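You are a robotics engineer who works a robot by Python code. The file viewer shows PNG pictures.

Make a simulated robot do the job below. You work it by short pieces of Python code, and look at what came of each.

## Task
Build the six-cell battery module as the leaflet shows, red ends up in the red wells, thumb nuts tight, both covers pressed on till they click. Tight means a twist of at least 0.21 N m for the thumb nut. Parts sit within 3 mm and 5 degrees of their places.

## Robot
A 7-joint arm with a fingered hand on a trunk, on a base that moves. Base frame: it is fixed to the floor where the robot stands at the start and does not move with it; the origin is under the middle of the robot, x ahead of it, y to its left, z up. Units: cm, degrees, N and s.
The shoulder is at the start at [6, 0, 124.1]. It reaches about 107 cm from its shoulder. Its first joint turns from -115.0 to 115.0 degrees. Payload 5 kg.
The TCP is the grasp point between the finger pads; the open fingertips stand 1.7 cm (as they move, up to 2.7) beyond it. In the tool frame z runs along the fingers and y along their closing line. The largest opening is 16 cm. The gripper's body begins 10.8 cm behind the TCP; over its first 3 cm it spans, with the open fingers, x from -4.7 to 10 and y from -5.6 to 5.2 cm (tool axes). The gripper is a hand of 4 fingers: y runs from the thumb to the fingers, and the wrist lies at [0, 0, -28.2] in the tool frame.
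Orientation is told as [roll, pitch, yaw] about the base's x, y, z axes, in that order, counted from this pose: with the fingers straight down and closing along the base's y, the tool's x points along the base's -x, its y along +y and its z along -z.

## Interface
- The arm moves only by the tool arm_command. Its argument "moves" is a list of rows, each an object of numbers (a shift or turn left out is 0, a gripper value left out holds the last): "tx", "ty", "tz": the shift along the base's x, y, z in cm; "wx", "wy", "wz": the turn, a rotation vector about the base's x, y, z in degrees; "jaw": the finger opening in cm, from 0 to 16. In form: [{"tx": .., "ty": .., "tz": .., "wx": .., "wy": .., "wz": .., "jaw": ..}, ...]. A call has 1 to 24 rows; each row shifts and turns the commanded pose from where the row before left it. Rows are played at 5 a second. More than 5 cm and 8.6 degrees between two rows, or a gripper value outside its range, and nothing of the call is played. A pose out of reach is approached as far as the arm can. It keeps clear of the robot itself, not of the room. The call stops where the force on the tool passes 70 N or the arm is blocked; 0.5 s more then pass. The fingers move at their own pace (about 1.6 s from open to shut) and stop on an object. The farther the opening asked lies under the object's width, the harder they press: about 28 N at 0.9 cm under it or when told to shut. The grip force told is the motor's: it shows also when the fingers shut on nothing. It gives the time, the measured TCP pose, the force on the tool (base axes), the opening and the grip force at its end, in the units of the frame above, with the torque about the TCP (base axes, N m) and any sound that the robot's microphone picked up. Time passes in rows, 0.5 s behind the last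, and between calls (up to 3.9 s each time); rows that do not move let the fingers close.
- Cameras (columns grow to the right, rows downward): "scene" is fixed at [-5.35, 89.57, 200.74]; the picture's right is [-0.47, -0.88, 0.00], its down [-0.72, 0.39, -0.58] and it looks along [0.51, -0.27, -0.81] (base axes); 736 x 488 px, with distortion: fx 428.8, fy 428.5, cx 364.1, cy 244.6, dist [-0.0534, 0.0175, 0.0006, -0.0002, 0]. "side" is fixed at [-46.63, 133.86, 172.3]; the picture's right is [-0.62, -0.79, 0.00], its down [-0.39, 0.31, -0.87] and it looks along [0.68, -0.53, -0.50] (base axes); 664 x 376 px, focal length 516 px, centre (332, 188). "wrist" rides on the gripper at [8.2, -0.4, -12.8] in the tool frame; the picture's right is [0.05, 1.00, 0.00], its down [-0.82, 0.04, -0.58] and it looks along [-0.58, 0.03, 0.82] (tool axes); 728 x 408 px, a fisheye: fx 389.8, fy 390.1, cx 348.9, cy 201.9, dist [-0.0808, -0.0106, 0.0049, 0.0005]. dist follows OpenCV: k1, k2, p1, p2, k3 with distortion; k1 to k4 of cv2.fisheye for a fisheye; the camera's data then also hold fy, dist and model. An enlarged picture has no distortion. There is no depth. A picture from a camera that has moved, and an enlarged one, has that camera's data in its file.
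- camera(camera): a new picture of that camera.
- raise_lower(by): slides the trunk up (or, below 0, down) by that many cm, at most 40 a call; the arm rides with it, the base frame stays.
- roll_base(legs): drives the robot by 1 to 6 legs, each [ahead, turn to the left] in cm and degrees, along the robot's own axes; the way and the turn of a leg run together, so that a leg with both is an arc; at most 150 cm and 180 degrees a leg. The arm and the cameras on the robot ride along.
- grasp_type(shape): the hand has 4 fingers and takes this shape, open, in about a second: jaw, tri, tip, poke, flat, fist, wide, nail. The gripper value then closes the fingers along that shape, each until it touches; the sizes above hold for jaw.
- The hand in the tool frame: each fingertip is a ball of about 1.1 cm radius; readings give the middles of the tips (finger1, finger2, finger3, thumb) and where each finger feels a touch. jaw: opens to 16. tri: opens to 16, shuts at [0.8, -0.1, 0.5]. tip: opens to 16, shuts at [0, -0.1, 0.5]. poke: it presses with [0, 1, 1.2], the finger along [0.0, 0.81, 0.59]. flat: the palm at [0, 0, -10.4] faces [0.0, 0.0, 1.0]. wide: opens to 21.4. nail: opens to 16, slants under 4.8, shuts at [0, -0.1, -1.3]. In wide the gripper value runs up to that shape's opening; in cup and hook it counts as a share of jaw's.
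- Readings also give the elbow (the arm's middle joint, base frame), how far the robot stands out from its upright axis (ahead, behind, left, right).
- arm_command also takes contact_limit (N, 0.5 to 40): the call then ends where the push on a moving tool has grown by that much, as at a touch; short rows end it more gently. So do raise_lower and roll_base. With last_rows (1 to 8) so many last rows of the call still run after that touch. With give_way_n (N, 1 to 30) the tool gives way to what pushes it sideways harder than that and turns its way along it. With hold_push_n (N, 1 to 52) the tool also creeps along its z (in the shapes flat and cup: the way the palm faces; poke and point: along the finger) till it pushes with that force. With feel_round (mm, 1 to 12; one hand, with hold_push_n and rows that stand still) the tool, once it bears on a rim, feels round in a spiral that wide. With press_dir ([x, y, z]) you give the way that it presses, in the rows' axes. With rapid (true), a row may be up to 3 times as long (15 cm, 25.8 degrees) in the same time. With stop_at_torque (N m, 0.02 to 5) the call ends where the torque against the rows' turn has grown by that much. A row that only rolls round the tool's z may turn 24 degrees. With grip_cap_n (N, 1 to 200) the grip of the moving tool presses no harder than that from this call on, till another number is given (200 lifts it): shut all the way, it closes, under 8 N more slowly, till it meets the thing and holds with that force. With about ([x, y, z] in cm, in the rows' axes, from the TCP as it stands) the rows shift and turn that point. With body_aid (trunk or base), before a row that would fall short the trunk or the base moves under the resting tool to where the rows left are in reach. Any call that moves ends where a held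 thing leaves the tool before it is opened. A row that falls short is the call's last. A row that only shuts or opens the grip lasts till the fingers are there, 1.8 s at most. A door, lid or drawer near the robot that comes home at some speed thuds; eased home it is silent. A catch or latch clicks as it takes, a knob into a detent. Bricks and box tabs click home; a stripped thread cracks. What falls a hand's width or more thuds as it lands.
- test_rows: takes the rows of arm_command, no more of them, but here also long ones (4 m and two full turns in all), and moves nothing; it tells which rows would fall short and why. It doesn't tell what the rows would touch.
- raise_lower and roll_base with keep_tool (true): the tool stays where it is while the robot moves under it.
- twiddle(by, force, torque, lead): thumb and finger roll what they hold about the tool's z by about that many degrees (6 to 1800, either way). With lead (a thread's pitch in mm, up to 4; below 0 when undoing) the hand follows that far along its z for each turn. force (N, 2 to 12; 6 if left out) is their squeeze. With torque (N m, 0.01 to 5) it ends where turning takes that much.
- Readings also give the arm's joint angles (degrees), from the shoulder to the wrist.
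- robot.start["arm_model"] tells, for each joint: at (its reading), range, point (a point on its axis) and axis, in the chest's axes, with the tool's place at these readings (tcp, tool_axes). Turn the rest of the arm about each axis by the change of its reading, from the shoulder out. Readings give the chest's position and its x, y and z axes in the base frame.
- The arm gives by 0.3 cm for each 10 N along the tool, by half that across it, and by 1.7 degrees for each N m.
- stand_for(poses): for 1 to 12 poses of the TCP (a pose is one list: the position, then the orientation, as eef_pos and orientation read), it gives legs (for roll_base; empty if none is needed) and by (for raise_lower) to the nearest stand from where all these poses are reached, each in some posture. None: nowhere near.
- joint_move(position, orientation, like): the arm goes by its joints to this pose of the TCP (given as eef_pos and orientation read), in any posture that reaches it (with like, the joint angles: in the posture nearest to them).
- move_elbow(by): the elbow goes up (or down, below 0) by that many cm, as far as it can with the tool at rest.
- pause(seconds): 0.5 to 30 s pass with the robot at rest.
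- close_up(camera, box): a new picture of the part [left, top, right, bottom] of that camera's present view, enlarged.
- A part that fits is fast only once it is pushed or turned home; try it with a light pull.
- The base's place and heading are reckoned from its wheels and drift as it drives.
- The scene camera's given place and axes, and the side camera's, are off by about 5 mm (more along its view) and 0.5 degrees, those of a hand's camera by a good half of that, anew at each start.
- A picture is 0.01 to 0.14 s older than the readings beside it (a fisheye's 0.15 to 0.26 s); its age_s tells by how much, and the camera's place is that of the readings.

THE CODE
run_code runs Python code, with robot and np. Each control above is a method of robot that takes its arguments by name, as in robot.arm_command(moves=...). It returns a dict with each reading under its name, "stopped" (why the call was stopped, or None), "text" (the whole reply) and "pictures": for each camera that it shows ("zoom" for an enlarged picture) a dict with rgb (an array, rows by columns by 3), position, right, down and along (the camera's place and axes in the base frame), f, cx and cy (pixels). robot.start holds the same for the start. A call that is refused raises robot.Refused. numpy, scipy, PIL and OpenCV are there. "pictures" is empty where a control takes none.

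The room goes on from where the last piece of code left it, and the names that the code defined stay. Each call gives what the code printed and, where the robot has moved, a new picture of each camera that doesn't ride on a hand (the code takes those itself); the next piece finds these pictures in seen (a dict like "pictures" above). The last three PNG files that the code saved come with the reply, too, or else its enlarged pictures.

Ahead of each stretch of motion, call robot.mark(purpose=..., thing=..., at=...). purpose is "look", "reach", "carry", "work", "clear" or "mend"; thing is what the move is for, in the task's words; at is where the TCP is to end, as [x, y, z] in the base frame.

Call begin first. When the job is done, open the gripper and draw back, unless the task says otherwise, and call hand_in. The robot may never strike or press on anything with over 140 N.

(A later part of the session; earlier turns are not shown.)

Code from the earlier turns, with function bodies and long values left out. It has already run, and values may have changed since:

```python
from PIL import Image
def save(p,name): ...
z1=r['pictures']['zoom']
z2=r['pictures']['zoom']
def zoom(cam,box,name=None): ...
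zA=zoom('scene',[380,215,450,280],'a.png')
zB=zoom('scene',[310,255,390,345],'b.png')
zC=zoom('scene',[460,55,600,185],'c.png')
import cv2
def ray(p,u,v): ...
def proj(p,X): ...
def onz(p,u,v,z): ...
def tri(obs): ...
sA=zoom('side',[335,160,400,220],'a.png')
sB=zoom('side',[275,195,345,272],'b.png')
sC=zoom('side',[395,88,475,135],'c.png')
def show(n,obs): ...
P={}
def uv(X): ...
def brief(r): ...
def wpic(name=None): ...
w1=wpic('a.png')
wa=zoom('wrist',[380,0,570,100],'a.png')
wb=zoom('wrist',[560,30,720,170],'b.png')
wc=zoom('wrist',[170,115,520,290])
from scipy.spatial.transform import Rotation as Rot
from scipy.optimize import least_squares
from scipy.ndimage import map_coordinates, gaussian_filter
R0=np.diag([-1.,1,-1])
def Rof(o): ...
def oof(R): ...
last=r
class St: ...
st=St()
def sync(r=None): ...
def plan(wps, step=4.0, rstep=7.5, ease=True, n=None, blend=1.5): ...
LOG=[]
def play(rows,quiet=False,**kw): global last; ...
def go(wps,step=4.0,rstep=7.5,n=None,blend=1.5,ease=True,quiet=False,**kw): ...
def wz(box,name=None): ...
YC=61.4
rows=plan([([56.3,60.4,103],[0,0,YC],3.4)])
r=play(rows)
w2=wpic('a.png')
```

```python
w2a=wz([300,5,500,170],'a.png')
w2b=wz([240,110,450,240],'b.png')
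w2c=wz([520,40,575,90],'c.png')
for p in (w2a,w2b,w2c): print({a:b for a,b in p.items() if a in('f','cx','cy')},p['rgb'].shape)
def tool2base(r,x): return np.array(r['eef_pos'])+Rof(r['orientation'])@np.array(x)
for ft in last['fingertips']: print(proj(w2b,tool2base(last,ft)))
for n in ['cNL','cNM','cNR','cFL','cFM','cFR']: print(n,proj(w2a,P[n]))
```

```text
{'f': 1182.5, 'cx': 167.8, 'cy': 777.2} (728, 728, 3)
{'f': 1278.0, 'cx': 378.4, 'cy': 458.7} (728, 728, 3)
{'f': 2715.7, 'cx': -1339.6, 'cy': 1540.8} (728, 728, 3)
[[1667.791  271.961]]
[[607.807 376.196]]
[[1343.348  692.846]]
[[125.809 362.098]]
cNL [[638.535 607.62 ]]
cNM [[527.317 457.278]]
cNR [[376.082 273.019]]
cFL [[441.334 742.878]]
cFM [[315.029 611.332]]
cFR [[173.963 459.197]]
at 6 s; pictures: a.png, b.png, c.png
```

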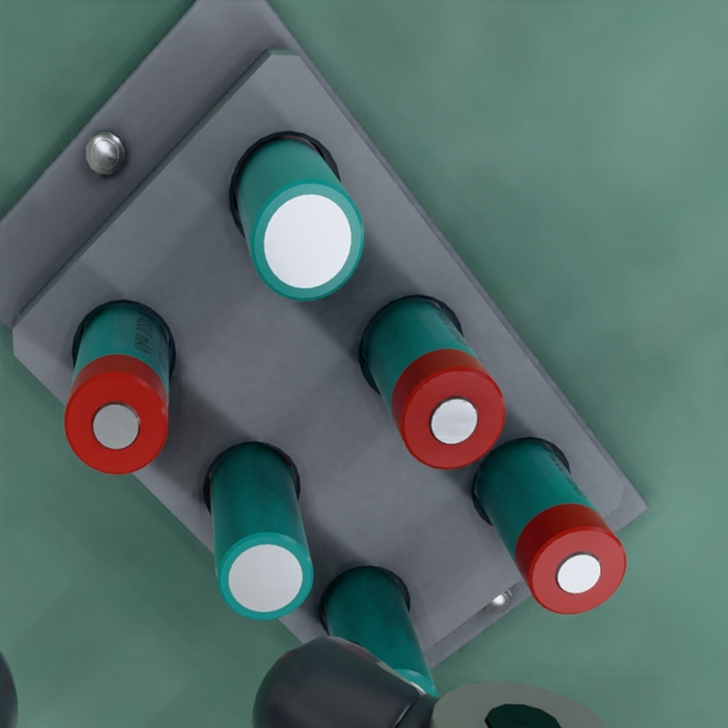

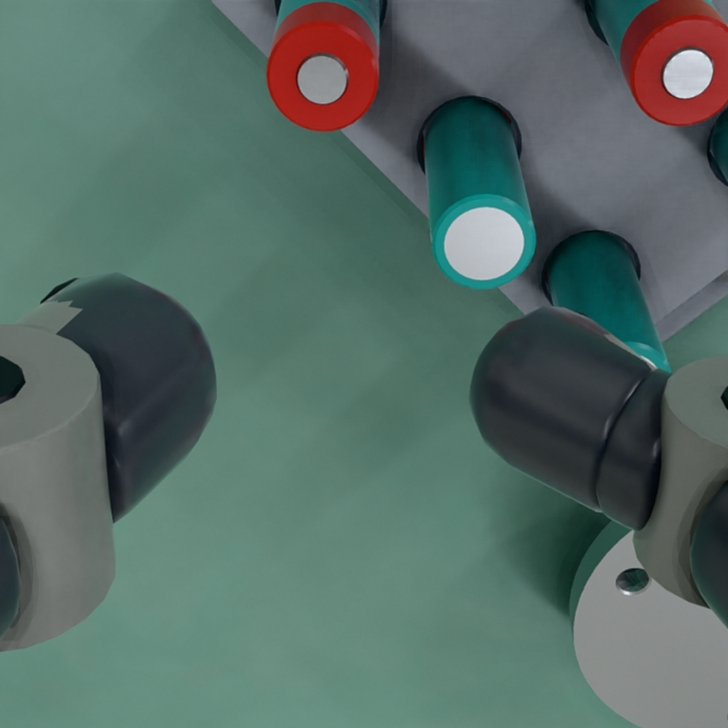

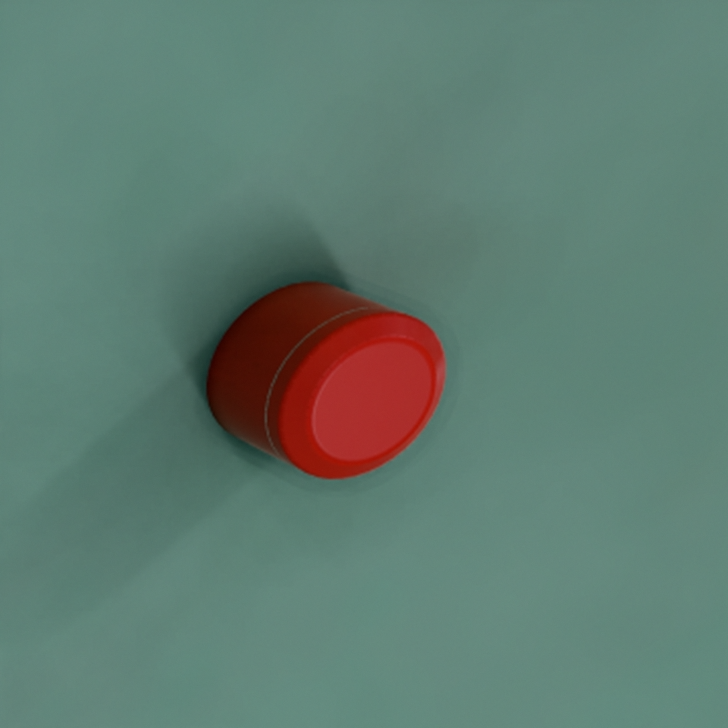

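```python
def chan(p,kind):
    I=p['rgb'].astype(float)
    R_,G_,B_=I[...,0],I[...,1],I[...,2]
    if kind=='red': return R_-(G_+B_)/2
    if kind=='R': return R_
    if kind=='G': return G_
    if kind=='B': return B_
    if kind=='lum': return I.mean(2)
    if kind=='blue': return B_-(R_+G_)/2
    if kind=='yel': return (R_+G_)/2-B_
    if kind=='min': return I.min(2)
    if kind=='rn': return 255*R_/(I.sum(2)+15)
    if kind=='bn': return 255*B_/(I.sum(2)+15)
def circ(p,uv0,z,r,kind,sign,tol=0.25,arc=(0,360),it=3,fixr=False,sig=1.0,ret=False):
    # sign=-1: channel falls going outward
    C=gaussian_filter(chan(p,kind),sig); c=onz(p,*uv0,z); a=np.radians(np.linspace(arc[0],arc[1],90,endpoint=False))
    for k in range(it):
        rr=np.linspace(r-tol,r+tol,61)
        X=c[None,None]+np.stack([np.cos(a)[:,None]*rr,np.sin(a)[:,None]*rr,0*a[:,None]*rr],2)
        q=proj(p,X.reshape(-1,3)); v=map_coordinates(C,[q[:,1],q[:,0]],order=1,mode='nearest').reshape(len(a),-1)
        g=sign*np.gradient(gaussian_filter(v,(0,1)),axis=1); j=g[:,1:-1].argmax(1)+1; s=g[np.arange(len(a)),j]
        ok=s>0.35*np.percentile(s,75)
        E=X[np.arange(len(a)),j][ok,:2]
        f=lambda x:np.linalg.norm(E-x[:2],axis=1)-(r if fixr else x[2])
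        o=least_squares(f,[c[0],c[1],r],loss='cauchy',f_scale=0.015)
        c=np.array([o.x[0],o.x[1],z]); 
        if not fixr: r=o.x[2]
        tol=max(0.08,tol*0.6)
    res=f(o.x); q=proj(p,c)[0]
    out=(q,round(r,3),round(float(np.median(abs(res))),3),int((abs(res)<0.03).sum()))
    return out
OBS=[] # (poseid, pic, name, u, v, sigma_px)
def addc(pid,p,name,uv0,z,r,kind,sign,s=0.7,**k):
    o=circ(p,uv0,z,r,kind,sign,**k); print(pid,name,o); OBS.append((pid,p,name,o[0][0],o[0][1],s)); return o
for n,a,b in [('cNL',(327,228),(317,158)),('cNM',(388,175),(366,120)),('cNR',(448,121),(412,84)),('cFL',(262,169),(247,129)),('cFM',(324,117),(296,93)),('cFR',(384,68),(343,59))]:
    red=n in('cNL','cNM','cFR')
    for pid,p,q in (('scene',zB,a),('side',sB,b)):
        addc(pid,p,n,q,93.5,0.36 if red else 0.68,'G' if red else 'R',-1,tol=0.2)
for n,q,q2 in [('cNL',(579,573),(424,638)),('cNM',(454,421),(381,634)),('cNR',(307,241),(339,629)),('cFL',None,(387,686)),('cFM',(265,578),(346,683)),('cFR',(116,426),(305,677))]:
    red=n in('cNL','cNM','cFR')
    if q: addc('w2',w2a,n,q,93.5,0.36 if red else 0.68,'G' if red else 'R',-1,tol=0.15)
    addc('w1',wb,n,q2,93.5,0.36 if red else 0.68,'G' if red else 'R',-1,tol=0.25)
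for n,a,b,c in [('wNL',(346,267),(330,238),(399,344)),('wFM',(338,196),(311,201),(298,420)),('wNR',(427,195),(384,193),(245,327))]:
    for pid,p,q in (('scene',zA,a),('side',sA,b),('w1',wa,c)):
        addc(pid,p,n,q,89.4,1.25,'red',-1,tol=0.15)
```

```text
scene cNL (array([325.995, 226.792]), np.float64(0.446), 0.012, 77)
side cNL (array([317.016, 157.387]), np.float64(0.492), 0.022, 59)
scene cNM (array([387.903, 173.347]), np.float64(0.455), 0.011, 80)
side cNM (array([365.433, 119.559]), np.float64(0.472), 0.021, 62)
scene cNR (array([447.758, 121.639]), np.float64(0.79), 0.008, 84)
side cNR (array([411.567,  83.935]), np.float64(0.789), 0.016, 67)
scene cFL (array([262.134, 169.351]), np.float64(0.794), 0.008, 89)
side cFL (array([246.651, 128.784]), np.float64(0.793), 0.016, 72)
scene cFM (array([323.829, 117.637]), np.float64(0.793), 0.007, 84)
side cFM (array([295.825,  92.687]), np.float64(0.787), 0.016, 75)
scene cFR (array([383.736,  67.539]), np.float64(0.451), 0.013, 67)
side cFR (array([342.619,  58.741]), np.float64(0.492), 0.026, 53)
w2 cNL (array([578.684, 573.727]), np.float64(0.43), 0.003, 90)
w1 cNL (array([427.125, 639.029]), np.float64(0.469), 0.039, 35)
w2 cNM (array([453.788, 421.183]), np.float64(0.429), 0.002, 90)
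w1 cNM (array([383.702, 634.527]), np.float64(0.458), 0.029, 46)
w2 cNR (array([307.034, 241.889]), np.float64(0.759), 0.002, 90)
w1 cNR (array([339.217, 630.077]), np.float64(0.805), 0.031, 44)
w1 cFL (array([387.626, 686.938]), np.float64(0.785), 0.037, 36)
w2 cFM (array([264.998, 578.337]), np.float64(0.761), 0.003, 90)
w1 cFM (array([346.919, 682.68 ]), np.float64(0.796), 0.039, 34)
w2 cFR (array([115.217, 426.537]), np.float64(0.428), 0.002, 85)
w1 cFR (array([305.775, 678.855]), np.float64(0.456), 0.031, 44)
scene wNL (array([345.34 , 267.937]), np.float64(1.397), 0.004, 89)
side wNL (array([329.152, 238.017]), np.float64(1.423), 0.019, 66)
w1 wNL (array([397.699, 345.426]), np.float64(1.364), 0.004, 90)
scene wFM (array([339.041, 196.304]), np.float64(1.396), 0.006, 88)
side wFM (array([311.19 , 200.446]), np.float64(1.427), 0.025, 57)
w1 wFM (array([297.099, 420.962]), np.float64(1.363), 0.004, 90)
scene wNR (array([426.653, 195.951]), np.float64(1.394), 0.007, 89)
side wNR (array([383.493, 193.555]), np.float64(1.424), 0.021, 58)
w1 wNR (array([244.121, 328.772]), np.float64(1.362), 0.003, 90)
at 6 s; pictures: none, as the robot has not moved
```

```python
def man(pid,p,name,u,v,s=1.5): OBS.append((pid,p,name,u,v,s))
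for n,a,b,c in [('postL',(279,206),(273,147),(578,442)),('postR',(472,40),(401,49),(173,401)),('rivNL',(302,402),(314,335),(547,274)),('rivFL',(171,298),(185,289),(461,496)),('rivNR',(541,187),(473,200),(96,223)),('rivFR',(409,92),(348,158),(57,455))]:
    man('scene',zA,n,*a); man('side',sA,n,*b); man('w1',wa,n,*c)
man('scene',zB,'redcap',421,415); man('side',sB,'redcap',431,317); man('w2',w2c,'redcap',374,399,4)
P['trayriv2']=P['cFR']+np.array([0,-4,-7])
man('w2',w2a,'trayriv2',105,153,2); man('w1',wb,'trayriv2',247,633,1)
man('scene',zB,'trayriv',258,295); man('side',sB,'trayriv',250,269); man('w2',w2a,'trayriv',497,597,4)
for n,a,b in [('yL',(255,302),(264,264)),('yR',(310,248),(349,189)),('gL',(182,275),(103,250)),('gR',(241,223),(199,179)),('nutR',(357,144),(389,67))]:
    man('scene',zC,n,*a); man('side',sC,n,*b)
for n,a,b in [('lfTL',(182,218),(185,120)),('lfTR',(471,27),(394,24)),('lfBL',(295,474),(300,367)),('lfBR',(544,271),(484,233))]:
    P[n]=tri([(z1,*a),(z2,*b)])[0]; man('scene',z1,n,*a,2); man('side',z2,n,*b,2)
man('w1',wc,'lfBL',727-50,727-468,2); man('w1',wc,'lfBR',727-711,727-526,2)
man('w2',w2,'lfBL',145,27,1)
P['brass']=np.array([74,3.6,87]); man('scene',z1,'brass',625,277,2); man('side',z2,'brass',553,229,2); man('w1',w1,'brass',136,70,1)
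CAMP=np.array([8.2,-0.4,-12.8])
def toolR(p):
    # tool axes from the wrist camera's axes
    A=np.stack([p['right'],p['down'],p['along']],1); return A@CAM_T.T
_A=[]
for p,o in ((w1,[0.0,0.1,20.2]),(w2,[-0.1,0.0,61.2])):
    A=np.stack([p['right'],p['down'],p['along']],1); _A.append(Rof(o).T@A); print(_A[-1])
CAM_T=Rot.from_matrix(np.array(_A)).mean().as_matrix()
print(toolR(w2).T@(w2['position']-np.array(last['eef_pos'])))
def corr(p,pid,cal):
    q=dict(p); A=np.stack([p['right'],p['down'],p['along']],1); pos=np.array(p['position'],float)
    if pid in('scene','side'):
        d=cal[pid]; A=Rot.from_rotvec(np.radians(d[3:])).as_matrix()@A; pos=pos+d[:3]
    else:
        Rt=toolR(p); d=cal['wrist']; tcp=pos-Rt@CAMP
        e=cal.get(pid,np.zeros(6)); Re=Rot.from_rotvec(np.radians(e[3:])).as_matrix()
        Rt2=Re@Rt
        pos=tcp+e[:3]+Rt2@(CAMP+d[:3]); A=Rt2@Rot.from_rotvec(np.radians(d[3:])).as_matrix()@CAM_T
    q['position']=pos; q['right'],q['down'],q['along']=A.T
    return q
CAL={'wrist':np.zeros(6),'scene':np.zeros(6),'side':np.zeros(6)}
def BA(OBS,extra=None,verbose=True):
    pids=sorted({o[0] for o in OBS}|{'wrist','scene','side'}); names=sorted({o[2] for o in OBS})
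    groups={}
    for o in OBS: groups.setdefault((o[0],id(o[1])),[]).append(o)
    def unpack(x):
        cal={k:x[6*i:6*i+6] for i,k in enumerate(pids)}; n0=6*len(pids)
        return cal,{k:x[n0+3*i:n0+3*i+3] for i,k in enumerate(names)}
    def f(x,det=False):
        cal,pt=unpack(x); res=[]; D=[]
        for (pid,_),os_ in groups.items():
            q=corr(os_[0][1],pid,cal); e=proj(q,[pt[o[2]] for o in os_])-np.array([[o[3],o[4]] for o in os_])
            e2=e/np.array([o[5] for o in os_])[:,None]; res.append(e2.ravel())
            if det: D+=[(pid,o[2],ee.round(1)) for o,ee,e3 in zip(os_,e,e2) if np.linalg.norm(e3)>2.5]
        for k in pids:
            if k=='wrist': s=[.25]*3+[.3]*3
            elif k in('scene','side'): s=[.9]*3+[.6]*3
            else: s=[.04]*3+[.07]*3
            res.append(cal[k]/np.array(s))
        if extra: res.append(np.array(extra(cal,pt)))
        return D if det else np.concatenate(res)
    x0=np.concatenate([CAL.get(k,np.zeros(6)) for k in pids]+[P[n] for n in names])
    o=least_squares(f,x0,loss='soft_l1',f_scale=2.0,x_scale='jac')
    cal,pt=unpack(o.x); sd,sp=unpack(np.sqrt(np.diag(np.linalg.pinv(o.jac.T@o.jac))))
    CAL.update(cal); P.update(pt)
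    if verbose:
        print('cost',o.cost,len(o.fun)-len(o.x),f(o.x,True))
        for k in pids: print(k,cal[k],sd[k] if k=='wrist' else '')
        for n in names: print(n,pt[n],uv(pt[n]),sp[n].round(2))
def level(cal,pt):
    g=lambda ns,s:[(pt[n][2]-np.mean([pt[m][2] for m in ns]))/s for n in ns]
    return g(['rivNL','rivFL','rivNR','rivFR'],.02)+g(['wNL','wFM','wNR'],.01)+g(['postL','postR'],.02)+g(['cNL','cNM','cFR'],.02)+g(['cNR','cFL','cFM'],.02)+g(['yL','yR'],.03)+g(['gL','gR'],.03)+g(['lfBL','lfBR'],.05)+g(['lfTL','lfTR'],.05)+g(['trayriv','trayriv2'],.03)
BA(OBS,level)
```

```text
[[ 0.052 -0.814 -0.578]
 [ 0.999  0.042  0.031]
 [-0.    -0.579  0.815]]
[[ 0.051 -0.815 -0.577]
 [ 0.999  0.041  0.029]
 [ 0.    -0.578  0.816]]
[  8.116  -0.474 -12.764]
cost 6.917564705644316 105 []
scene [-0.448  0.032 -0.163 -0.355 -0.209  0.461] 
side [-0.03  -0.002 -0.18  -0.095  0.258  0.037] 
w1 [ 0.     0.002  0.005  0.016  0.003 -0.026] 
w2 [ 0.001 -0.002 -0.004 -0.01  -0.009  0.016] 
wrist [ 0.028  0.015 -0.026 -0.062  0.03   0.176] [0.189 0.18  0.24  0.128 0.197 0.2  ]
brass [76.788  0.733 86.211] [ 73.871 -20.977  86.211] [0.4  0.4  0.57]
cFL [54.47  68.526 92.21 ] [71.601 50.359 92.21 ] [0.21 0.22 0.29]
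cFM [55.866 64.126 92.208] [71.699 45.744 92.208] [0.21 0.21 0.29]
cFR [57.256 59.725 92.197] [71.789 41.13  92.197] [0.21 0.2  0.29]
cNL [49.693 67.019 92.205] [66.594 50.262 92.205] [0.19 0.21 0.29]
cNM [51.083 62.612 92.209] [66.683 45.641 92.209] [0.19 0.19 0.29]
cNR [52.472 58.211 92.211] [66.772 41.028 92.211] [0.19 0.19 0.29]
gL [ 97.627 -19.88   86.436] [ 88.042 -46.635  86.436] [0.64 0.62 0.51]
gR [101.847 -31.673  86.434] [ 88.761 -59.14   86.434] [0.68 0.68 0.51]
lfBL [70.045 47.853 85.289] [80.706 26.13  85.289] [0.26 0.23 0.34]
lfBR [82.793  7.723 85.288] [ 81.605 -15.968  85.288] [0.34 0.29 0.34]
lfTL [ 84.401  52.517 111.432] [ 95.795  26.55  111.432] [0.6  0.39 0.48]
lfTR [ 96.697  12.673 111.427] [ 96.341 -15.145 111.427] [0.7  0.57 0.48]
nutR [107.768 -54.213  86.359] [ 88.077 -82.435  86.359] [0.91 1.02 0.64]
postL [56.895 42.591 94.383] [66.605 24.795 94.383] [0.19 0.18 0.29]
postR [60.679 30.717 94.379] [66.883 12.335 94.379] [0.2  0.18 0.29]
redcap [40.041 66.39  86.64 ] [57.156 52.383 86.64 ] [0.18 0.19 0.3 ]
rivFL [59.98  45.427 85.732] [70.366 26.644 85.732] [0.21 0.19 0.31]
rivFR [64.836 30.128 85.734] [70.704 10.596 85.734] [0.23 0.19 0.31]
rivNL [52.732 43.133 85.733] [62.765 26.489 85.733] [0.19 0.17 0.31]
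rivNR [57.56  27.823 85.733] [63.073 10.439 85.733] [0.2  0.17 0.31]
trayriv [51.126 70.815 85.302] [69.04  53.499 85.302] [0.22 0.22 0.31]
trayriv2 [55.841 55.93  85.296] [69.36  37.888 85.296] [0.2  0.2  0.32]
wFM [60.067 37.042 87.835] [68.082 18.575 87.835] [0.21 0.18 0.3 ]
wNL [56.672 38.803 87.836] [65.322 21.223 87.836] [0.19 0.17 0.3 ]
wNR [58.305 33.639 87.836] [65.431 15.808 87.836] [0.2  0.17 0.3 ]
yL [ 88.844 -22.881  87.796] [ 78.769 -47.035  87.796] [0.57 0.58 0.47]
yR [ 93.368 -34.47   87.797] [ 79.837 -59.429  87.797] [0.61 0.63 0.47]
at 6 s; pictures: none, as the robot has not moved
```

```python
CAMP=np.array([8.14,-0.45,-12.77])
print(toolR(w1).T@(w1['position']-np.array([65.24, 24.34, 114.91])))
def intool(p,cal=True):
    q=dict(p); d=CAL['wrist'] if cal else np.zeros(6)
    A=Rot.from_rotvec(np.radians(d[3:])).as_matrix()@CAM_T
    q['position']=CAMP+d[:3]; q['right'],q['down'],q['along']=A.T; return q
def onx(p,u,v,x):
    o,d=ray(p,u,v); return o+d*(x-o[0])/d[0]
t2=intool(w2)
for n,q in [('fDIP',(461,184)),('fPIP',(533,254)),('tIP',(229,178)),('tMCP',(134,236))]: print(n,onx(t2,*q,1.15))
t1=intool(w1)
for n,q in [('tIP',(123,178)),('tMCP',(117,243))]: print(n,onx(t1,*q,1.15))
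tb=intool(w2b)
print(onx(tb,556,392,0),onx(tb,470,392,0),onx(tb,216,378,0),onx(tb,124,368,0))
c2=corr(w2a,'w2',CAL)
print(circ(c2,(307,241),92.2,1.02,'G',-1,tol=0.08))
print(circ(c2,(116,420),92.15,1.02,'red',-1,tol=0.08))
print(circ(c2,(307,241),92.2,0.8,'R',-1,tol=0.08))
c1=corr(wa,'w1',CAL)
for q in [(399,344),(298,420),(245,327)]: print(circ(c1,q,87.84,1.13,'red',1,tol=0.12),circ(c1,q,87.84,1.42,'red',-1,tol=0.12))
print(zoom('wrist',[370,140,500,240],'a.png')['f'])
```

```text
[  7.981  -0.468 -12.67 ]
fDIP [ 1.15   3.917 -1.502]
fPIP [ 1.15   5.417 -5.193]
tIP [ 1.15  -4.253 -1.718]
tMCP [ 1.15  -6.584 -5.091]
tIP [ 1.15 -8.77 -1.87]
tMCP [ 1.15  -7.073 -5.482]
[0.    2.128 0.295] [0.    1.079 0.215] [ 0.    -1.978  0.299] [ 0.    -3.102  0.442]
(array([308.164, 242.831]), np.float64(1.002), 0.012, 78)
(array([115.595, 423.963]), np.float64(1.046), 0.003, 78)
(array([307.041, 241.862]), np.float64(0.804), 0.002, 90)
(array([395.616, 344.392]), np.float64(1.081), 0.008, 90) (array([397.722, 345.416]), np.float64(1.421), 0.004, 90)
(array([295.355, 419.698]), np.float64(1.081), 0.007, 90) (array([297.112, 420.961]), np.float64(1.42), 0.004, 90)
(array([242.515, 327.84 ]), np.float64(1.083), 0.006, 90) (array([244.099, 328.763]), np.float64(1.419), 0.003, 90)
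1994.4
at 6 s; pictures: a.png
```

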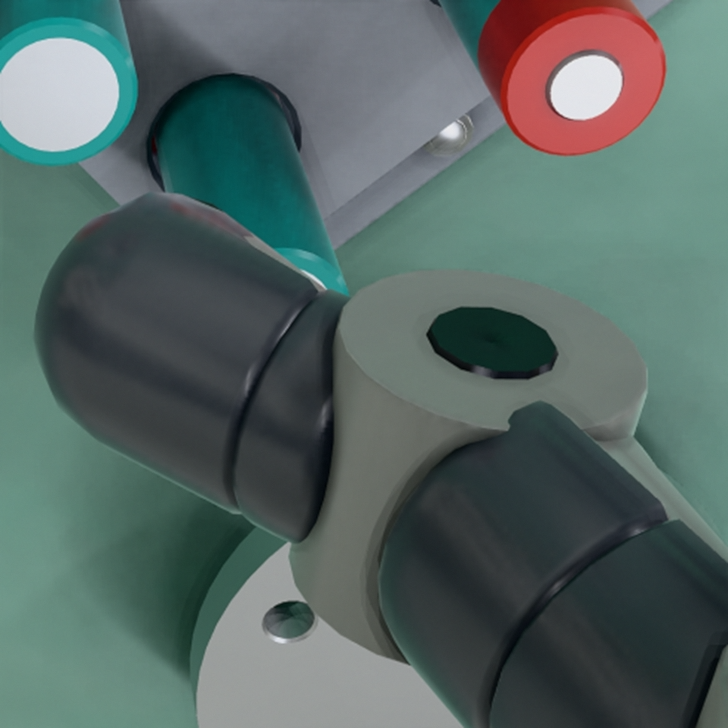

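```python
def tcp_for(X,yaw,off=(0,-0.25,0)): return np.array(X)-Rof([0,0,yaw])@np.array(off,float)
g=tcp_for(P['cFR'],YC); 
r=go([([g[0],g[1],94.4],[0,0,YC])])
rr=robot.camera(camera='wrist'); w3=rr['pictures']['wrist']; print(rr['eef_pos'],rr['orientation'],toolR(w3).T@(w3['position']-np.array(rr['eef_pos'])))
w3a=wz([250,70,430,250],'a.png')
w3b=wz([340,20,620,260],'b.png')
for n in ['cNL','cNM','cNR','cFL','cFM','cFR']: print(n,proj(corr(w3a,'w3',CAL),P[n]),proj(corr(w3b,'w3',CAL),P[n]))
```

```text
{'stopped': None, 'time_s': 7.5, 'eef_pos': [57.09, 59.82, 94.25], 'orientation': [-0.1, 0.0, 61.2], 'contact_force': [0.6, -0.6, 0.0], 'moment': [0.0, -0.03, 0.01], 'finger_gap': 3.28, 'grip_force': 0.0, 'fingertips': [[3.01, 12.45, -1.48], [0.03, 2.76, 0.61], [-3.04, 12.54, -1.47], [0.04, -3.01, 0.4]], 'joint angles': [-40.6, 45.6, 3.1, 91.1, -16.6, 50.5, -99.1]}
  > joints allow a turn about the tool's z of: [350.0, -90.0]
  meas-cmd [ 0.054 -0.025 -0.15 ] [-0.048 -0.088 -0.2  ]
Traceback (most recent call last):
  File "code15", line 5, in <module>
    rr=robot.camera(camera='wrist'); w3=rr['pictures']['wrist']; print(rr['eef_pos'],rr['orientation'],toolR(w3).T@(w3['position']-np.array(rr['eef_pos'])))
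                                                                       ~~^^^^^^^^^^^
KeyError: 'eef_pos'
at 7 s; pictures: scene, side
```

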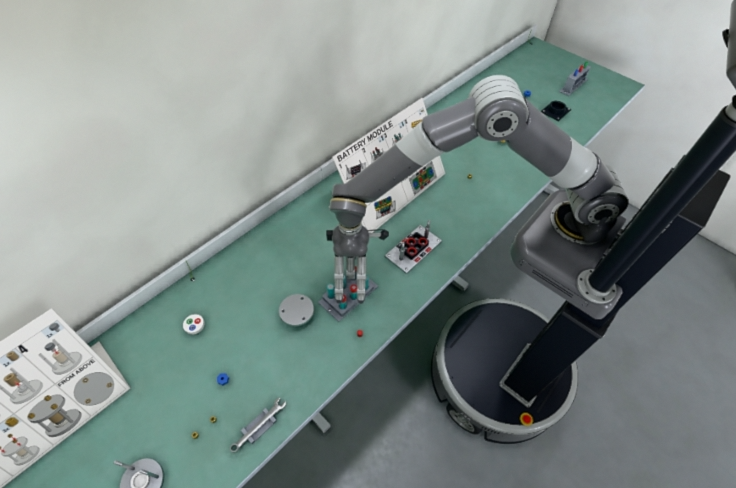

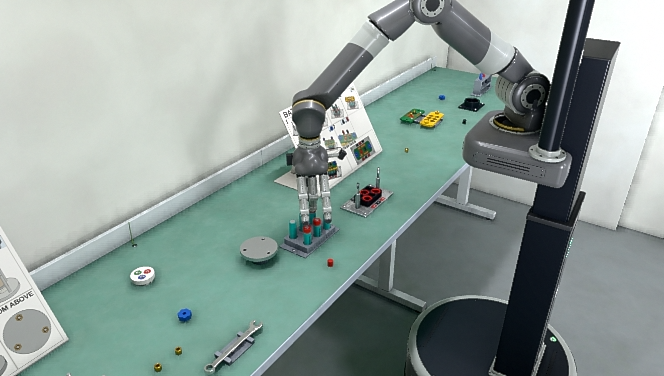

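```python
w3=wpic('c.png'); print(toolR(w3).T@(w3['position']-np.array(last['eef_pos'])), oof(toolR(w3)))
w3a=wz([250,70,430,250],'a.png')
w3b=wz([370,10,590,200],'b.png')
for n in ['cNL','cNM','cNR','cFL','cFM','cFR']: print(n,proj(corr(w3a,'w3',CAL),P[n]),proj(corr(w3b,'w3',CAL),P[n]))
```

```text
[  8.072  -0.431 -12.835] [-0.098  0.026 61.105]
cNL [[1169.955  587.431]] [[417.609 704.32 ]]
cNM [[980.395 354.948]] [[302.709 563.402]]
cNR [[741.756  62.279]] [[158.061 386.004]]
cFL [[839.766 782.273]] [[217.469 822.421]]
cFM [[635.958 594.884]] [[ 93.933 708.837]]
cFR [[386.179 363.987]] [[-57.469 568.882]]
at 7 s; pictures: c.png, a.png, b.png
```

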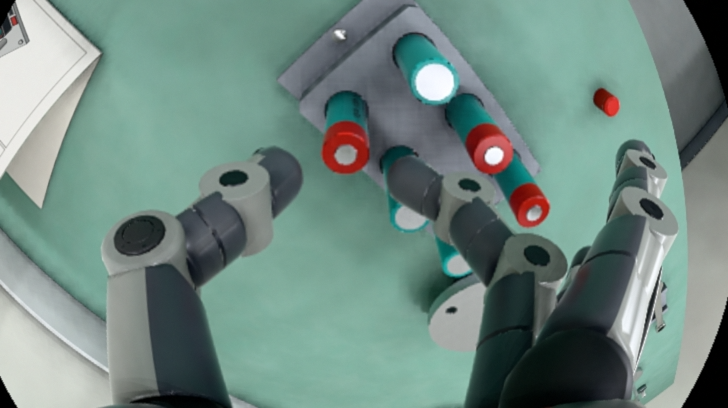

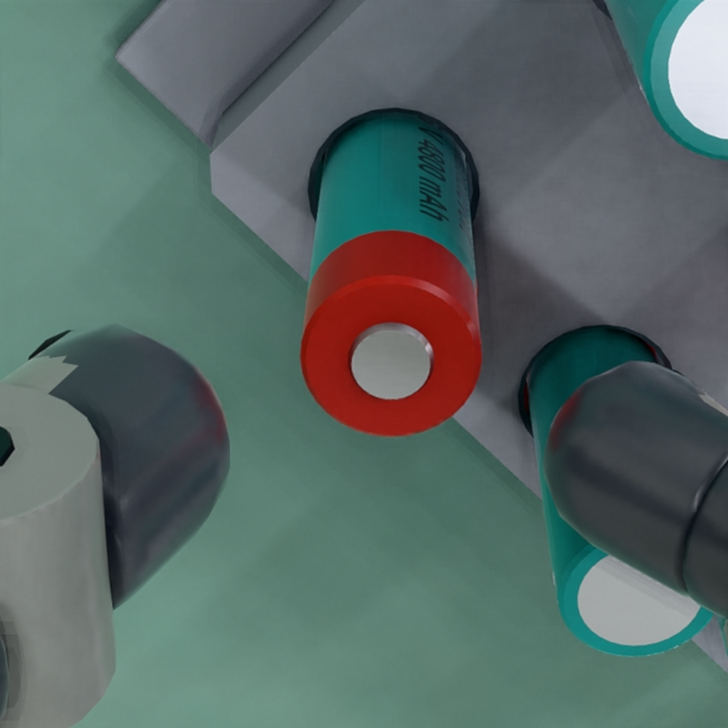

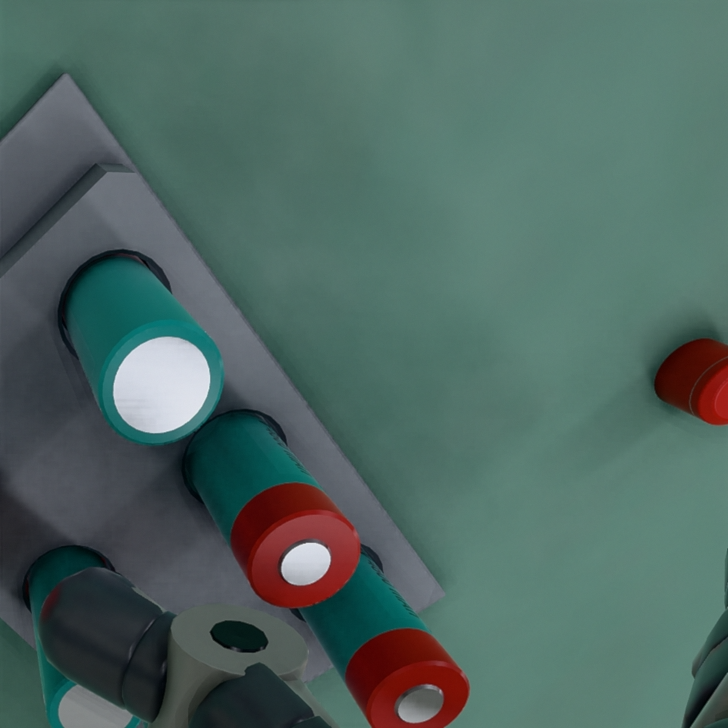

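```python
def addm(pid,p,name,r,kind,sign,s=0.7,**k):
    pc=corr(p,pid,CAL); q=proj(pc,P[name])[0]; o=circ(pc,q,P[name][2],r,kind,sign,**k); print(pid,name,q,o); OBS.append((pid,p,name,o[0][0],o[0][1],s)); return o
addm('w3',w3a,'cFR',0.45,'G',-1,tol=0.12)
for n in ('cNM','cNL'): addm('w3',w3b,n,0.45,'G',-1,tol=0.12)
addm('w3',w3b,'cNR',0.8,'R',-1,tol=0.12)
BA(OBS,level,verbose=False); print(CAL['wrist'],CAL['w3'],P['cFR'],P['wFM'])
g=tcp_for(P['cFR'],YC,(0,-0.3,0)); print(g)
r=go([([g[0]-0.03,g[1]+0.02,92.1],[0.05,0.05,YC+0.15])],n=2)
r=play([dict(jaw=0.0)],grip_cap_n=12)
w4=wpic(); w4a=wz([250,70,430,250],'a.png')
```

```text
w3 cFR [386.179 363.987] (array([391.122, 360.867]), np.float64(0.49), 0.008, 70)
w3 cNM [302.709 563.402] (array([305.362, 563.936]), np.float64(0.457), 0.003, 90)
w3 cNL [417.609 704.32 ] (array([420.48 , 704.817]), np.float64(0.47), 0.009, 64)
w3 cNR [158.061 386.004] (array([160.934, 385.972]), np.float64(0.804), 0.003, 90)
[ 0.035  0.021 -0.032 -0.05   0.081  0.158] [ 0.022 -0.009  0.002 -0.019 -0.03   0.032] [57.205 59.705 92.178] [60.025 37.031 87.825]
[56.941 59.849 92.178]
{'stopped': None, 'time_s': 8.3, 'eef_pos': [56.97, 59.88, 92.02], 'orientation': [-0.2, 0.1, 61.6], 'contact_force': [0.3, -0.8, -0.2], 'moment': [-0.03, 0.0, -0.01], 'finger_gap': 3.28, 'grip_force': 0.1, 'fingertips': [[3.01, 12.45, -1.48], [0.03, 2.76, 0.61], [-3.04, 12.54, -1.47], [0.04, -3.01, 0.4]], 'joint angles': [-40.6, 47.9, 3.3, 90.9, -16.5, 48.2, -98.4]}
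  > joints allow a turn about the tool's z of: [340.0, -90.0]
  meas-cmd [ 0.059  0.011 -0.08 ] [-0.163 -0.196  0.05 ]
{'stopped': None, 'time_s': 9.8, 'eef_pos': [56.95, 59.86, 92.0], 'orientation': [-0.2, 0.2, 61.6], 'contact_force': [-1.1, -0.4, 0.1], 'moment': [0.03, 0.01, -0.01], 'finger_gap': 1.44, 'grip_force': 12.7, 'fingertips': [[3.05, 11.16, -0.51], [-0.05, 1.84, 0.62], [-3.03, 11.14, -0.54], [-0.05, -2.03, 0.42]], 'joint angles': [-40.6, 47.9, 3.3, 91.0, -16.4, 48.1, -98.4]}
  > mean force: [-0.29, 0.17, 0.17]
  > touch: [-, [0.11, 0.97, 0.51], [-2.79, 10.07, -0.58], [0.18, -0.96, 0.41]]
  > joints allow a turn about the tool's z of: [340.0, -90.0]
  meas-cmd [ 0.039 -0.009 -0.1  ] [-0.251 -0.148  0.051]
at 10 s; pictures: scene, side, a.png
```

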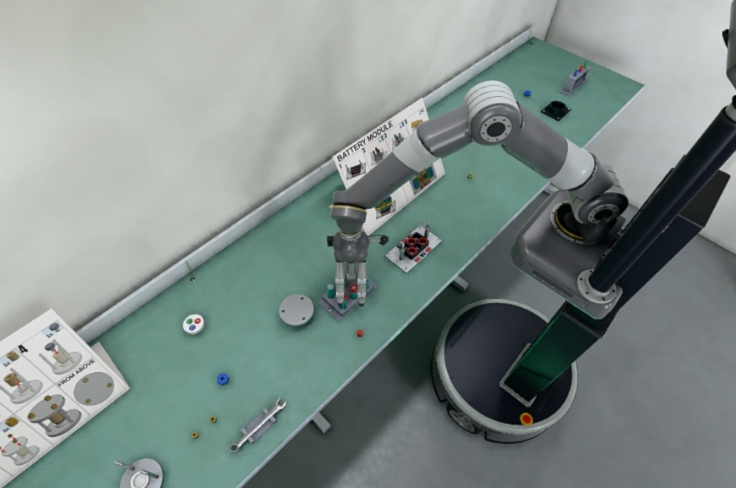

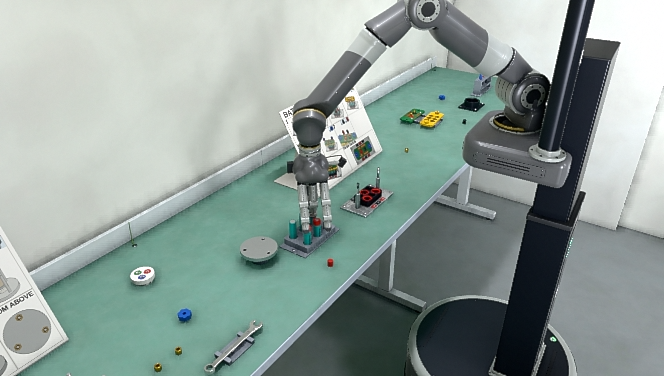

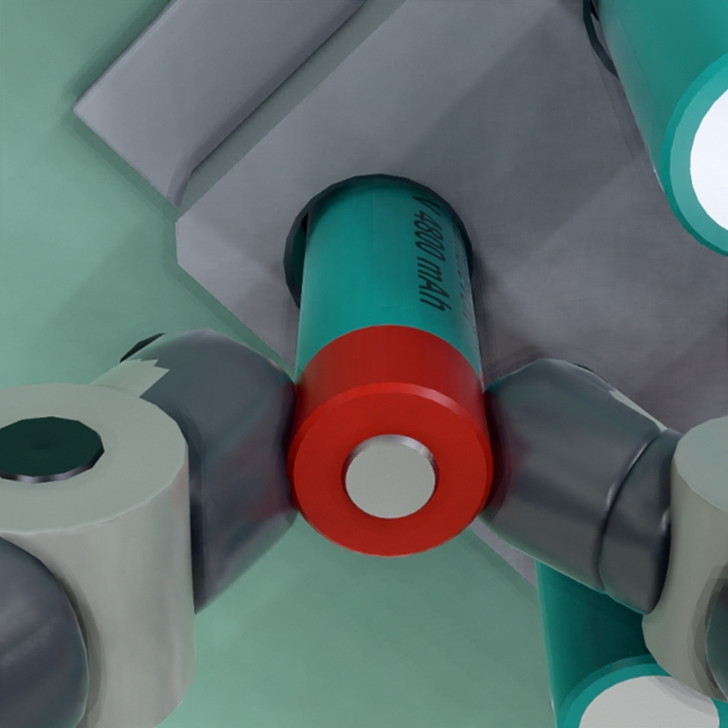

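```python
zoom('side',[275,195,345,272],'a.png')
zoom('scene',[310,255,390,345],'b.png')
save(w4,'c.png')
```

```text
at 10 s; pictures: a.png, b.png, c.png
```

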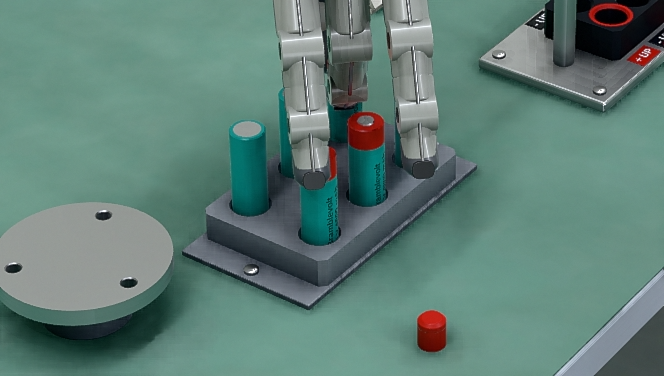

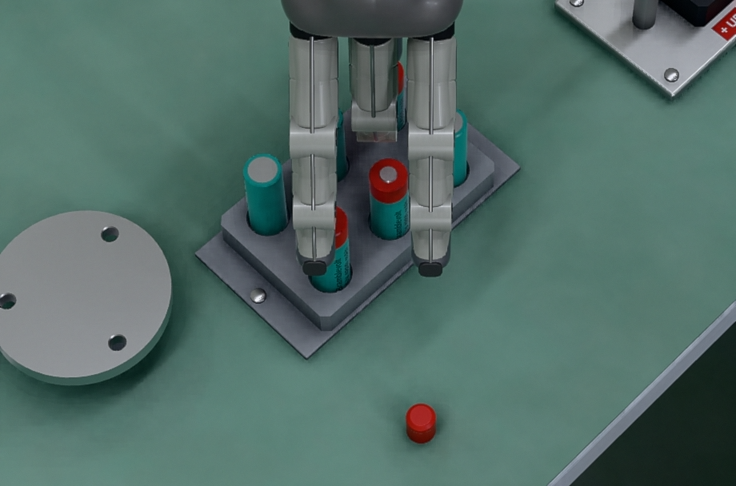

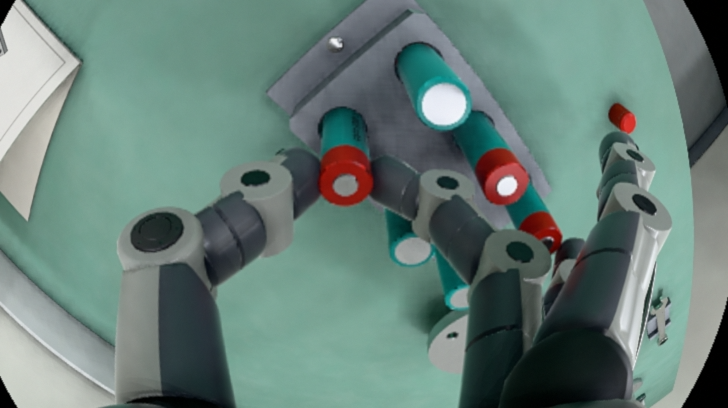

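```python
g2=tcp_for(P['wFM'],YC,(0,-0.25,0)); print(g2)
robot.mark(purpose='carry',thing='cell, red end up',at=[g2[0],g2[1],92.3])
p0=st.p.copy()
r=go([([p0[0],p0[1],96],None),([p0[0],p0[1],103],None),([g2[0],g2[1],103],None),([g2[0],g2[1],95.6],None)],step=3.5,blend=2.0)
w5=wpic('c.png'); w5a=wz([250,10,460,230],'a.png')
s5=zoom('side',[335,150,400,220],'b.png')
```

```text
[59.805 37.151 87.825]
{'stopped': None, 'time_s': 13.1, 'eef_pos': [59.89, 36.91, 95.71], 'orientation': [-0.2, 0.2, 61.6], 'contact_force': [-0.8, 0.7, -0.9], 'moment': [-0.01, 0.01, 0.0], 'finger_gap': 1.42, 'grip_force': 11.6, 'fingertips': [[2.97, 9.49, 0.59], [-0.05, 1.84, 0.62], [-2.96, 9.39, 0.41], [-0.05, -2.03, 0.42]], 'joint angles': [-24.1, 27.2, 1.6, 124.8, -10.1, 32.6, -112.7]}
  > touch: [-, [0.09, 0.99, 0.58], -, [0.19, -1.0, 0.56]]
  > joints allow a turn about the tool's z of: [360.0, -100.0]
  meas-cmd [ 0.085 -0.241  0.11 ] [-0.251 -0.148  0.051]
at 13 s; pictures: scene, side, c.png, a.png, b.png
```

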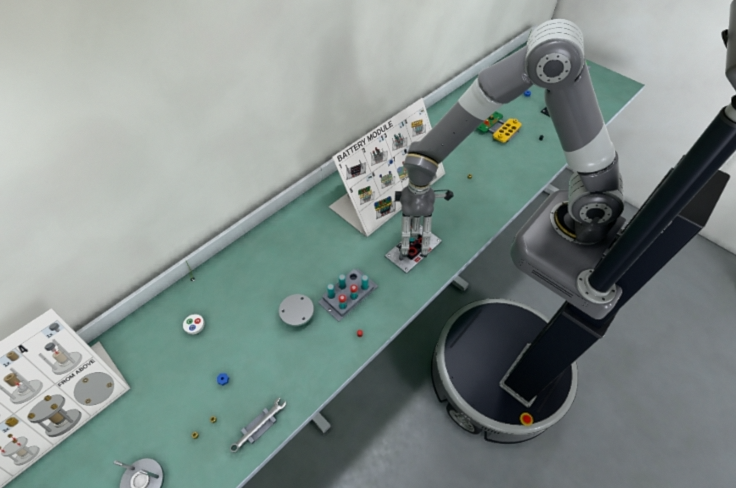

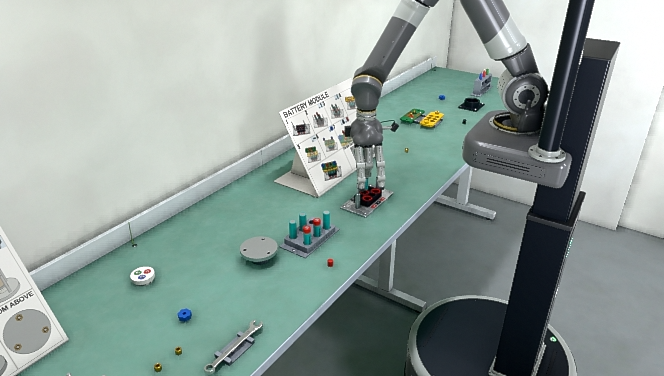

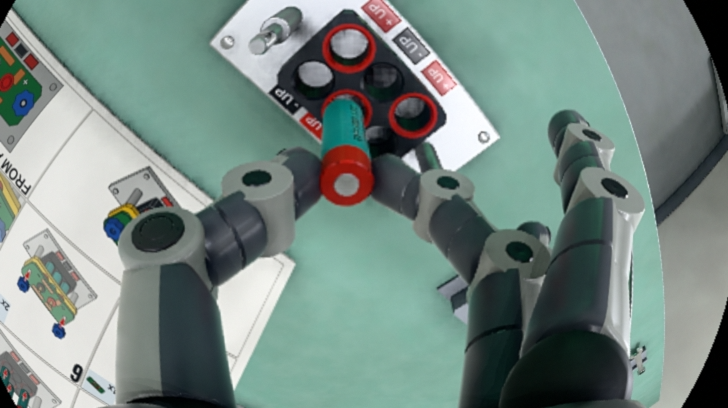

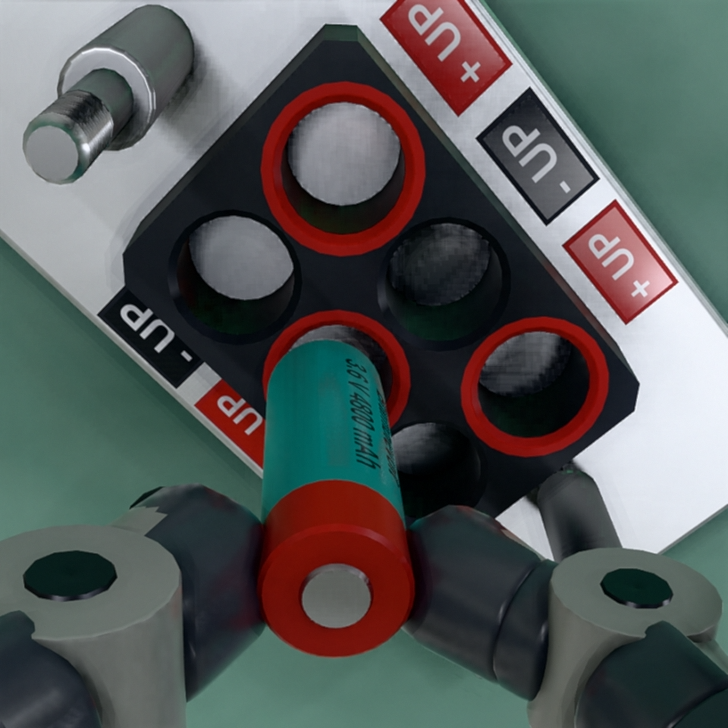

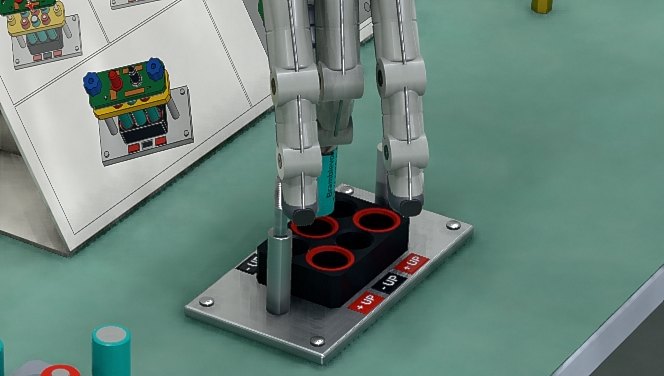

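```python
def edgefit(pics,curves,x0,wins=(12,7,4,3),prior=None,sig=1.0,minstr=3.0,draw=None,fs=0.7):
    # curves(x,p)-> list of (N,3) polylines ; edges searched along the image normals
    x=np.array(x0,float); Is=[gaussian_filter(p['rgb'].astype(float),(sig,sig,0)) for p in pics]
    def pr(x,p):
        cs=curves(x,p); q=proj(p,np.concatenate(cs)); 
        return q,[len(c) for c in cs]
    for w in wins:
        data=[]
        for p,I in zip(pics,Is):
            q,ls=pr(x,p); T=np.concatenate([np.gradient(s,axis=0) for s in np.split(q,np.cumsum(ls)[:-1])]); T/=np.linalg.norm(T,axis=1)[:,None]+1e-9
            N=np.stack([T[:,1],-T[:,0]],1); t=np.arange(-w,w+.01,.25)
            S=q[:,None]+N[:,None]*t[None,:,None]
            v=np.stack([map_coordinates(I[...,c],[S[...,1],S[...,0]],order=1,mode='nearest') for c in range(3)],2)
            g=np.linalg.norm(np.gradient(gaussian_filter(v,(0,1.5,0)),axis=1),axis=2)*4
            gw=g*np.exp(-0.5*(t/(w*0.9))**2); j=gw.argmax(1); ii=np.arange(len(q))
            j2=np.clip(j[:,None]+np.arange(-3,4),0,len(t)-1); j=j2[ii,g[ii[:,None],j2].argmax(1)]
            H,Wd=I.shape[:2]
            ok=(g[ii,j]>minstr)&(j>0)&(j<len(t)-1)&(q[:,0]>2)&(q[:,0]<Wd-3)&(q[:,1]>2)&(q[:,1]<H-3)
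            data.append((S[ii,j],N,ok))
        def f(x):
            R_=[(((pr(x,p)[0]-E)*N).sum(1))[ok] for p,(E,N,ok) in zip(pics,data)]
            if prior: R_.append(np.array(prior(x)))
            return np.concatenate(R_)
        o=least_squares(f,x,loss='cauchy',f_scale=max(fs,w/5),x_scale='jac'); x=o.x
    res=f(x); sd=np.sqrt(np.diag(np.linalg.pinv(o.jac.T@o.jac)))
    if draw:
        ims=[]
        for p,(E,N,ok) in zip(pics,data):
            im=p['rgb'].copy()
            for e in pr(x,p)[0]: cv2.circle(im,(int(round(e[0]*16)),int(round(e[1]*16))),16,(255,255,0),-1,cv2.LINE_AA,4)
            ims.append(im)
        h=max(i.shape[0] for i in ims); Image.fromarray(np.concatenate([np.pad(i,((0,h-i.shape[0]),(0,0),(0,0))) for i in ims],1)).save(draw)
    return x,sd,(round(float(np.median(abs(res))),2),int((abs(res)<1).sum()),len(res))
def ring(c,r,a0=0,a1=360,n=48,R=np.eye(3)):
    a=np.radians(np.linspace(a0,a1,n)); return np.array(c)+r*np.stack([np.cos(a),np.sin(a),0*a],1)@R.T
def cylparts(T,ax,r,p):
    # frame with e1 toward the camera; returns R and the silhouette half angle
    d=np.array(p['position'])-T; e1=d-ax*(d@ax); D=np.linalg.norm(e1); e1/=D; e2=np.cross(ax,e1)
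    return np.stack([e1,e2,ax],1),np.degrees(np.arccos(min(1,r/D)))
def axis(a,b): v=np.array([np.tan(np.radians(a)),np.tan(np.radians(b)),1.]); return v/np.linalg.norm(v)
RC=1.05
def cellcurves(x,p,red=True,L=6.85,smax=None):
    T=x[:3]; ax=axis(x[3],x[4]); R,h=cylparts(T,ax,RC,p); cs=[]
    cs.append(ring(T,RC,115,245,24,R))
    for sg in (1,-1):
        s=np.linspace(1.8,(smax or L)-0.2,24); cs.append(T-ax*s[:,None]+RC*(R[:,0]*np.cos(np.radians(h))+sg*R[:,1]*np.sin(np.radians(h))))
    if not smax: cs.append(ring(T-ax*L,RC,-65,65,24,R))
    if red: cs.append(ring(T-ax*x[5],RC,-70,70,24,R))
    return cs
# calibrate on the cell standing in the tray
c3=corr(w3a,'w3',CAL)
x,sd,q=edgefit([c3],lambda x,p:cellcurves(x,p,smax=4.2),[*P['cFR'][:2],92.03,0,0,1.1],prior=lambda x:[x[3]*20,x[4]*20]); print(x,sd,q,P['cFR'])
c5=corr(w5a,'w5',CAL)
for n in ('wNL','wFM','wNR'): addm('w5',w5a,n,1.42,'red',-1,tol=0.2,s=0.5)
man('w5',w5a,'postR',51,155,2)
w5b=wz([200,10,510,170]); 
for n in ('rivFR','rivNL'): print(proj(corr(w5b,'w5',CAL),P[n]))
save(w5b,'b.png')
T0=onz(c5,336,580,95.7)
x,sd,q=edgefit([c5],cellcurves,[*T0,0,0,1.1],wins=(20,12,7,4,3),draw='a.png'); print(x,sd,q)
```

```text
[57.187 59.662 92.169  0.163 -0.003  1.187] [0.009 0.014 0.027 0.111 0.051 0.016] (0.23, 95, 98) [57.205 59.705 92.178]
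w5 wNL [529.935 379.878] (array([534.05 , 388.968]), np.float64(1.428), 0.003, 90)
w5 wFM [331.847 373.392] (array([335.918, 382.762]), np.float64(1.428), 0.003, 59)
w5 wNR [338.098 161.255] (array([342.653, 172.09 ]), np.float64(1.425), 0.003, 90)
[[ 78.319 267.66 ]]
[[622.451 484.515]]
[59.827 36.853 96.014 -2.098 -0.08   1.155] [0.016 0.033 0.047 0.094 0.185 0.027] (0.26, 105, 120)
at 13 s; pictures: b.png, a.png
```

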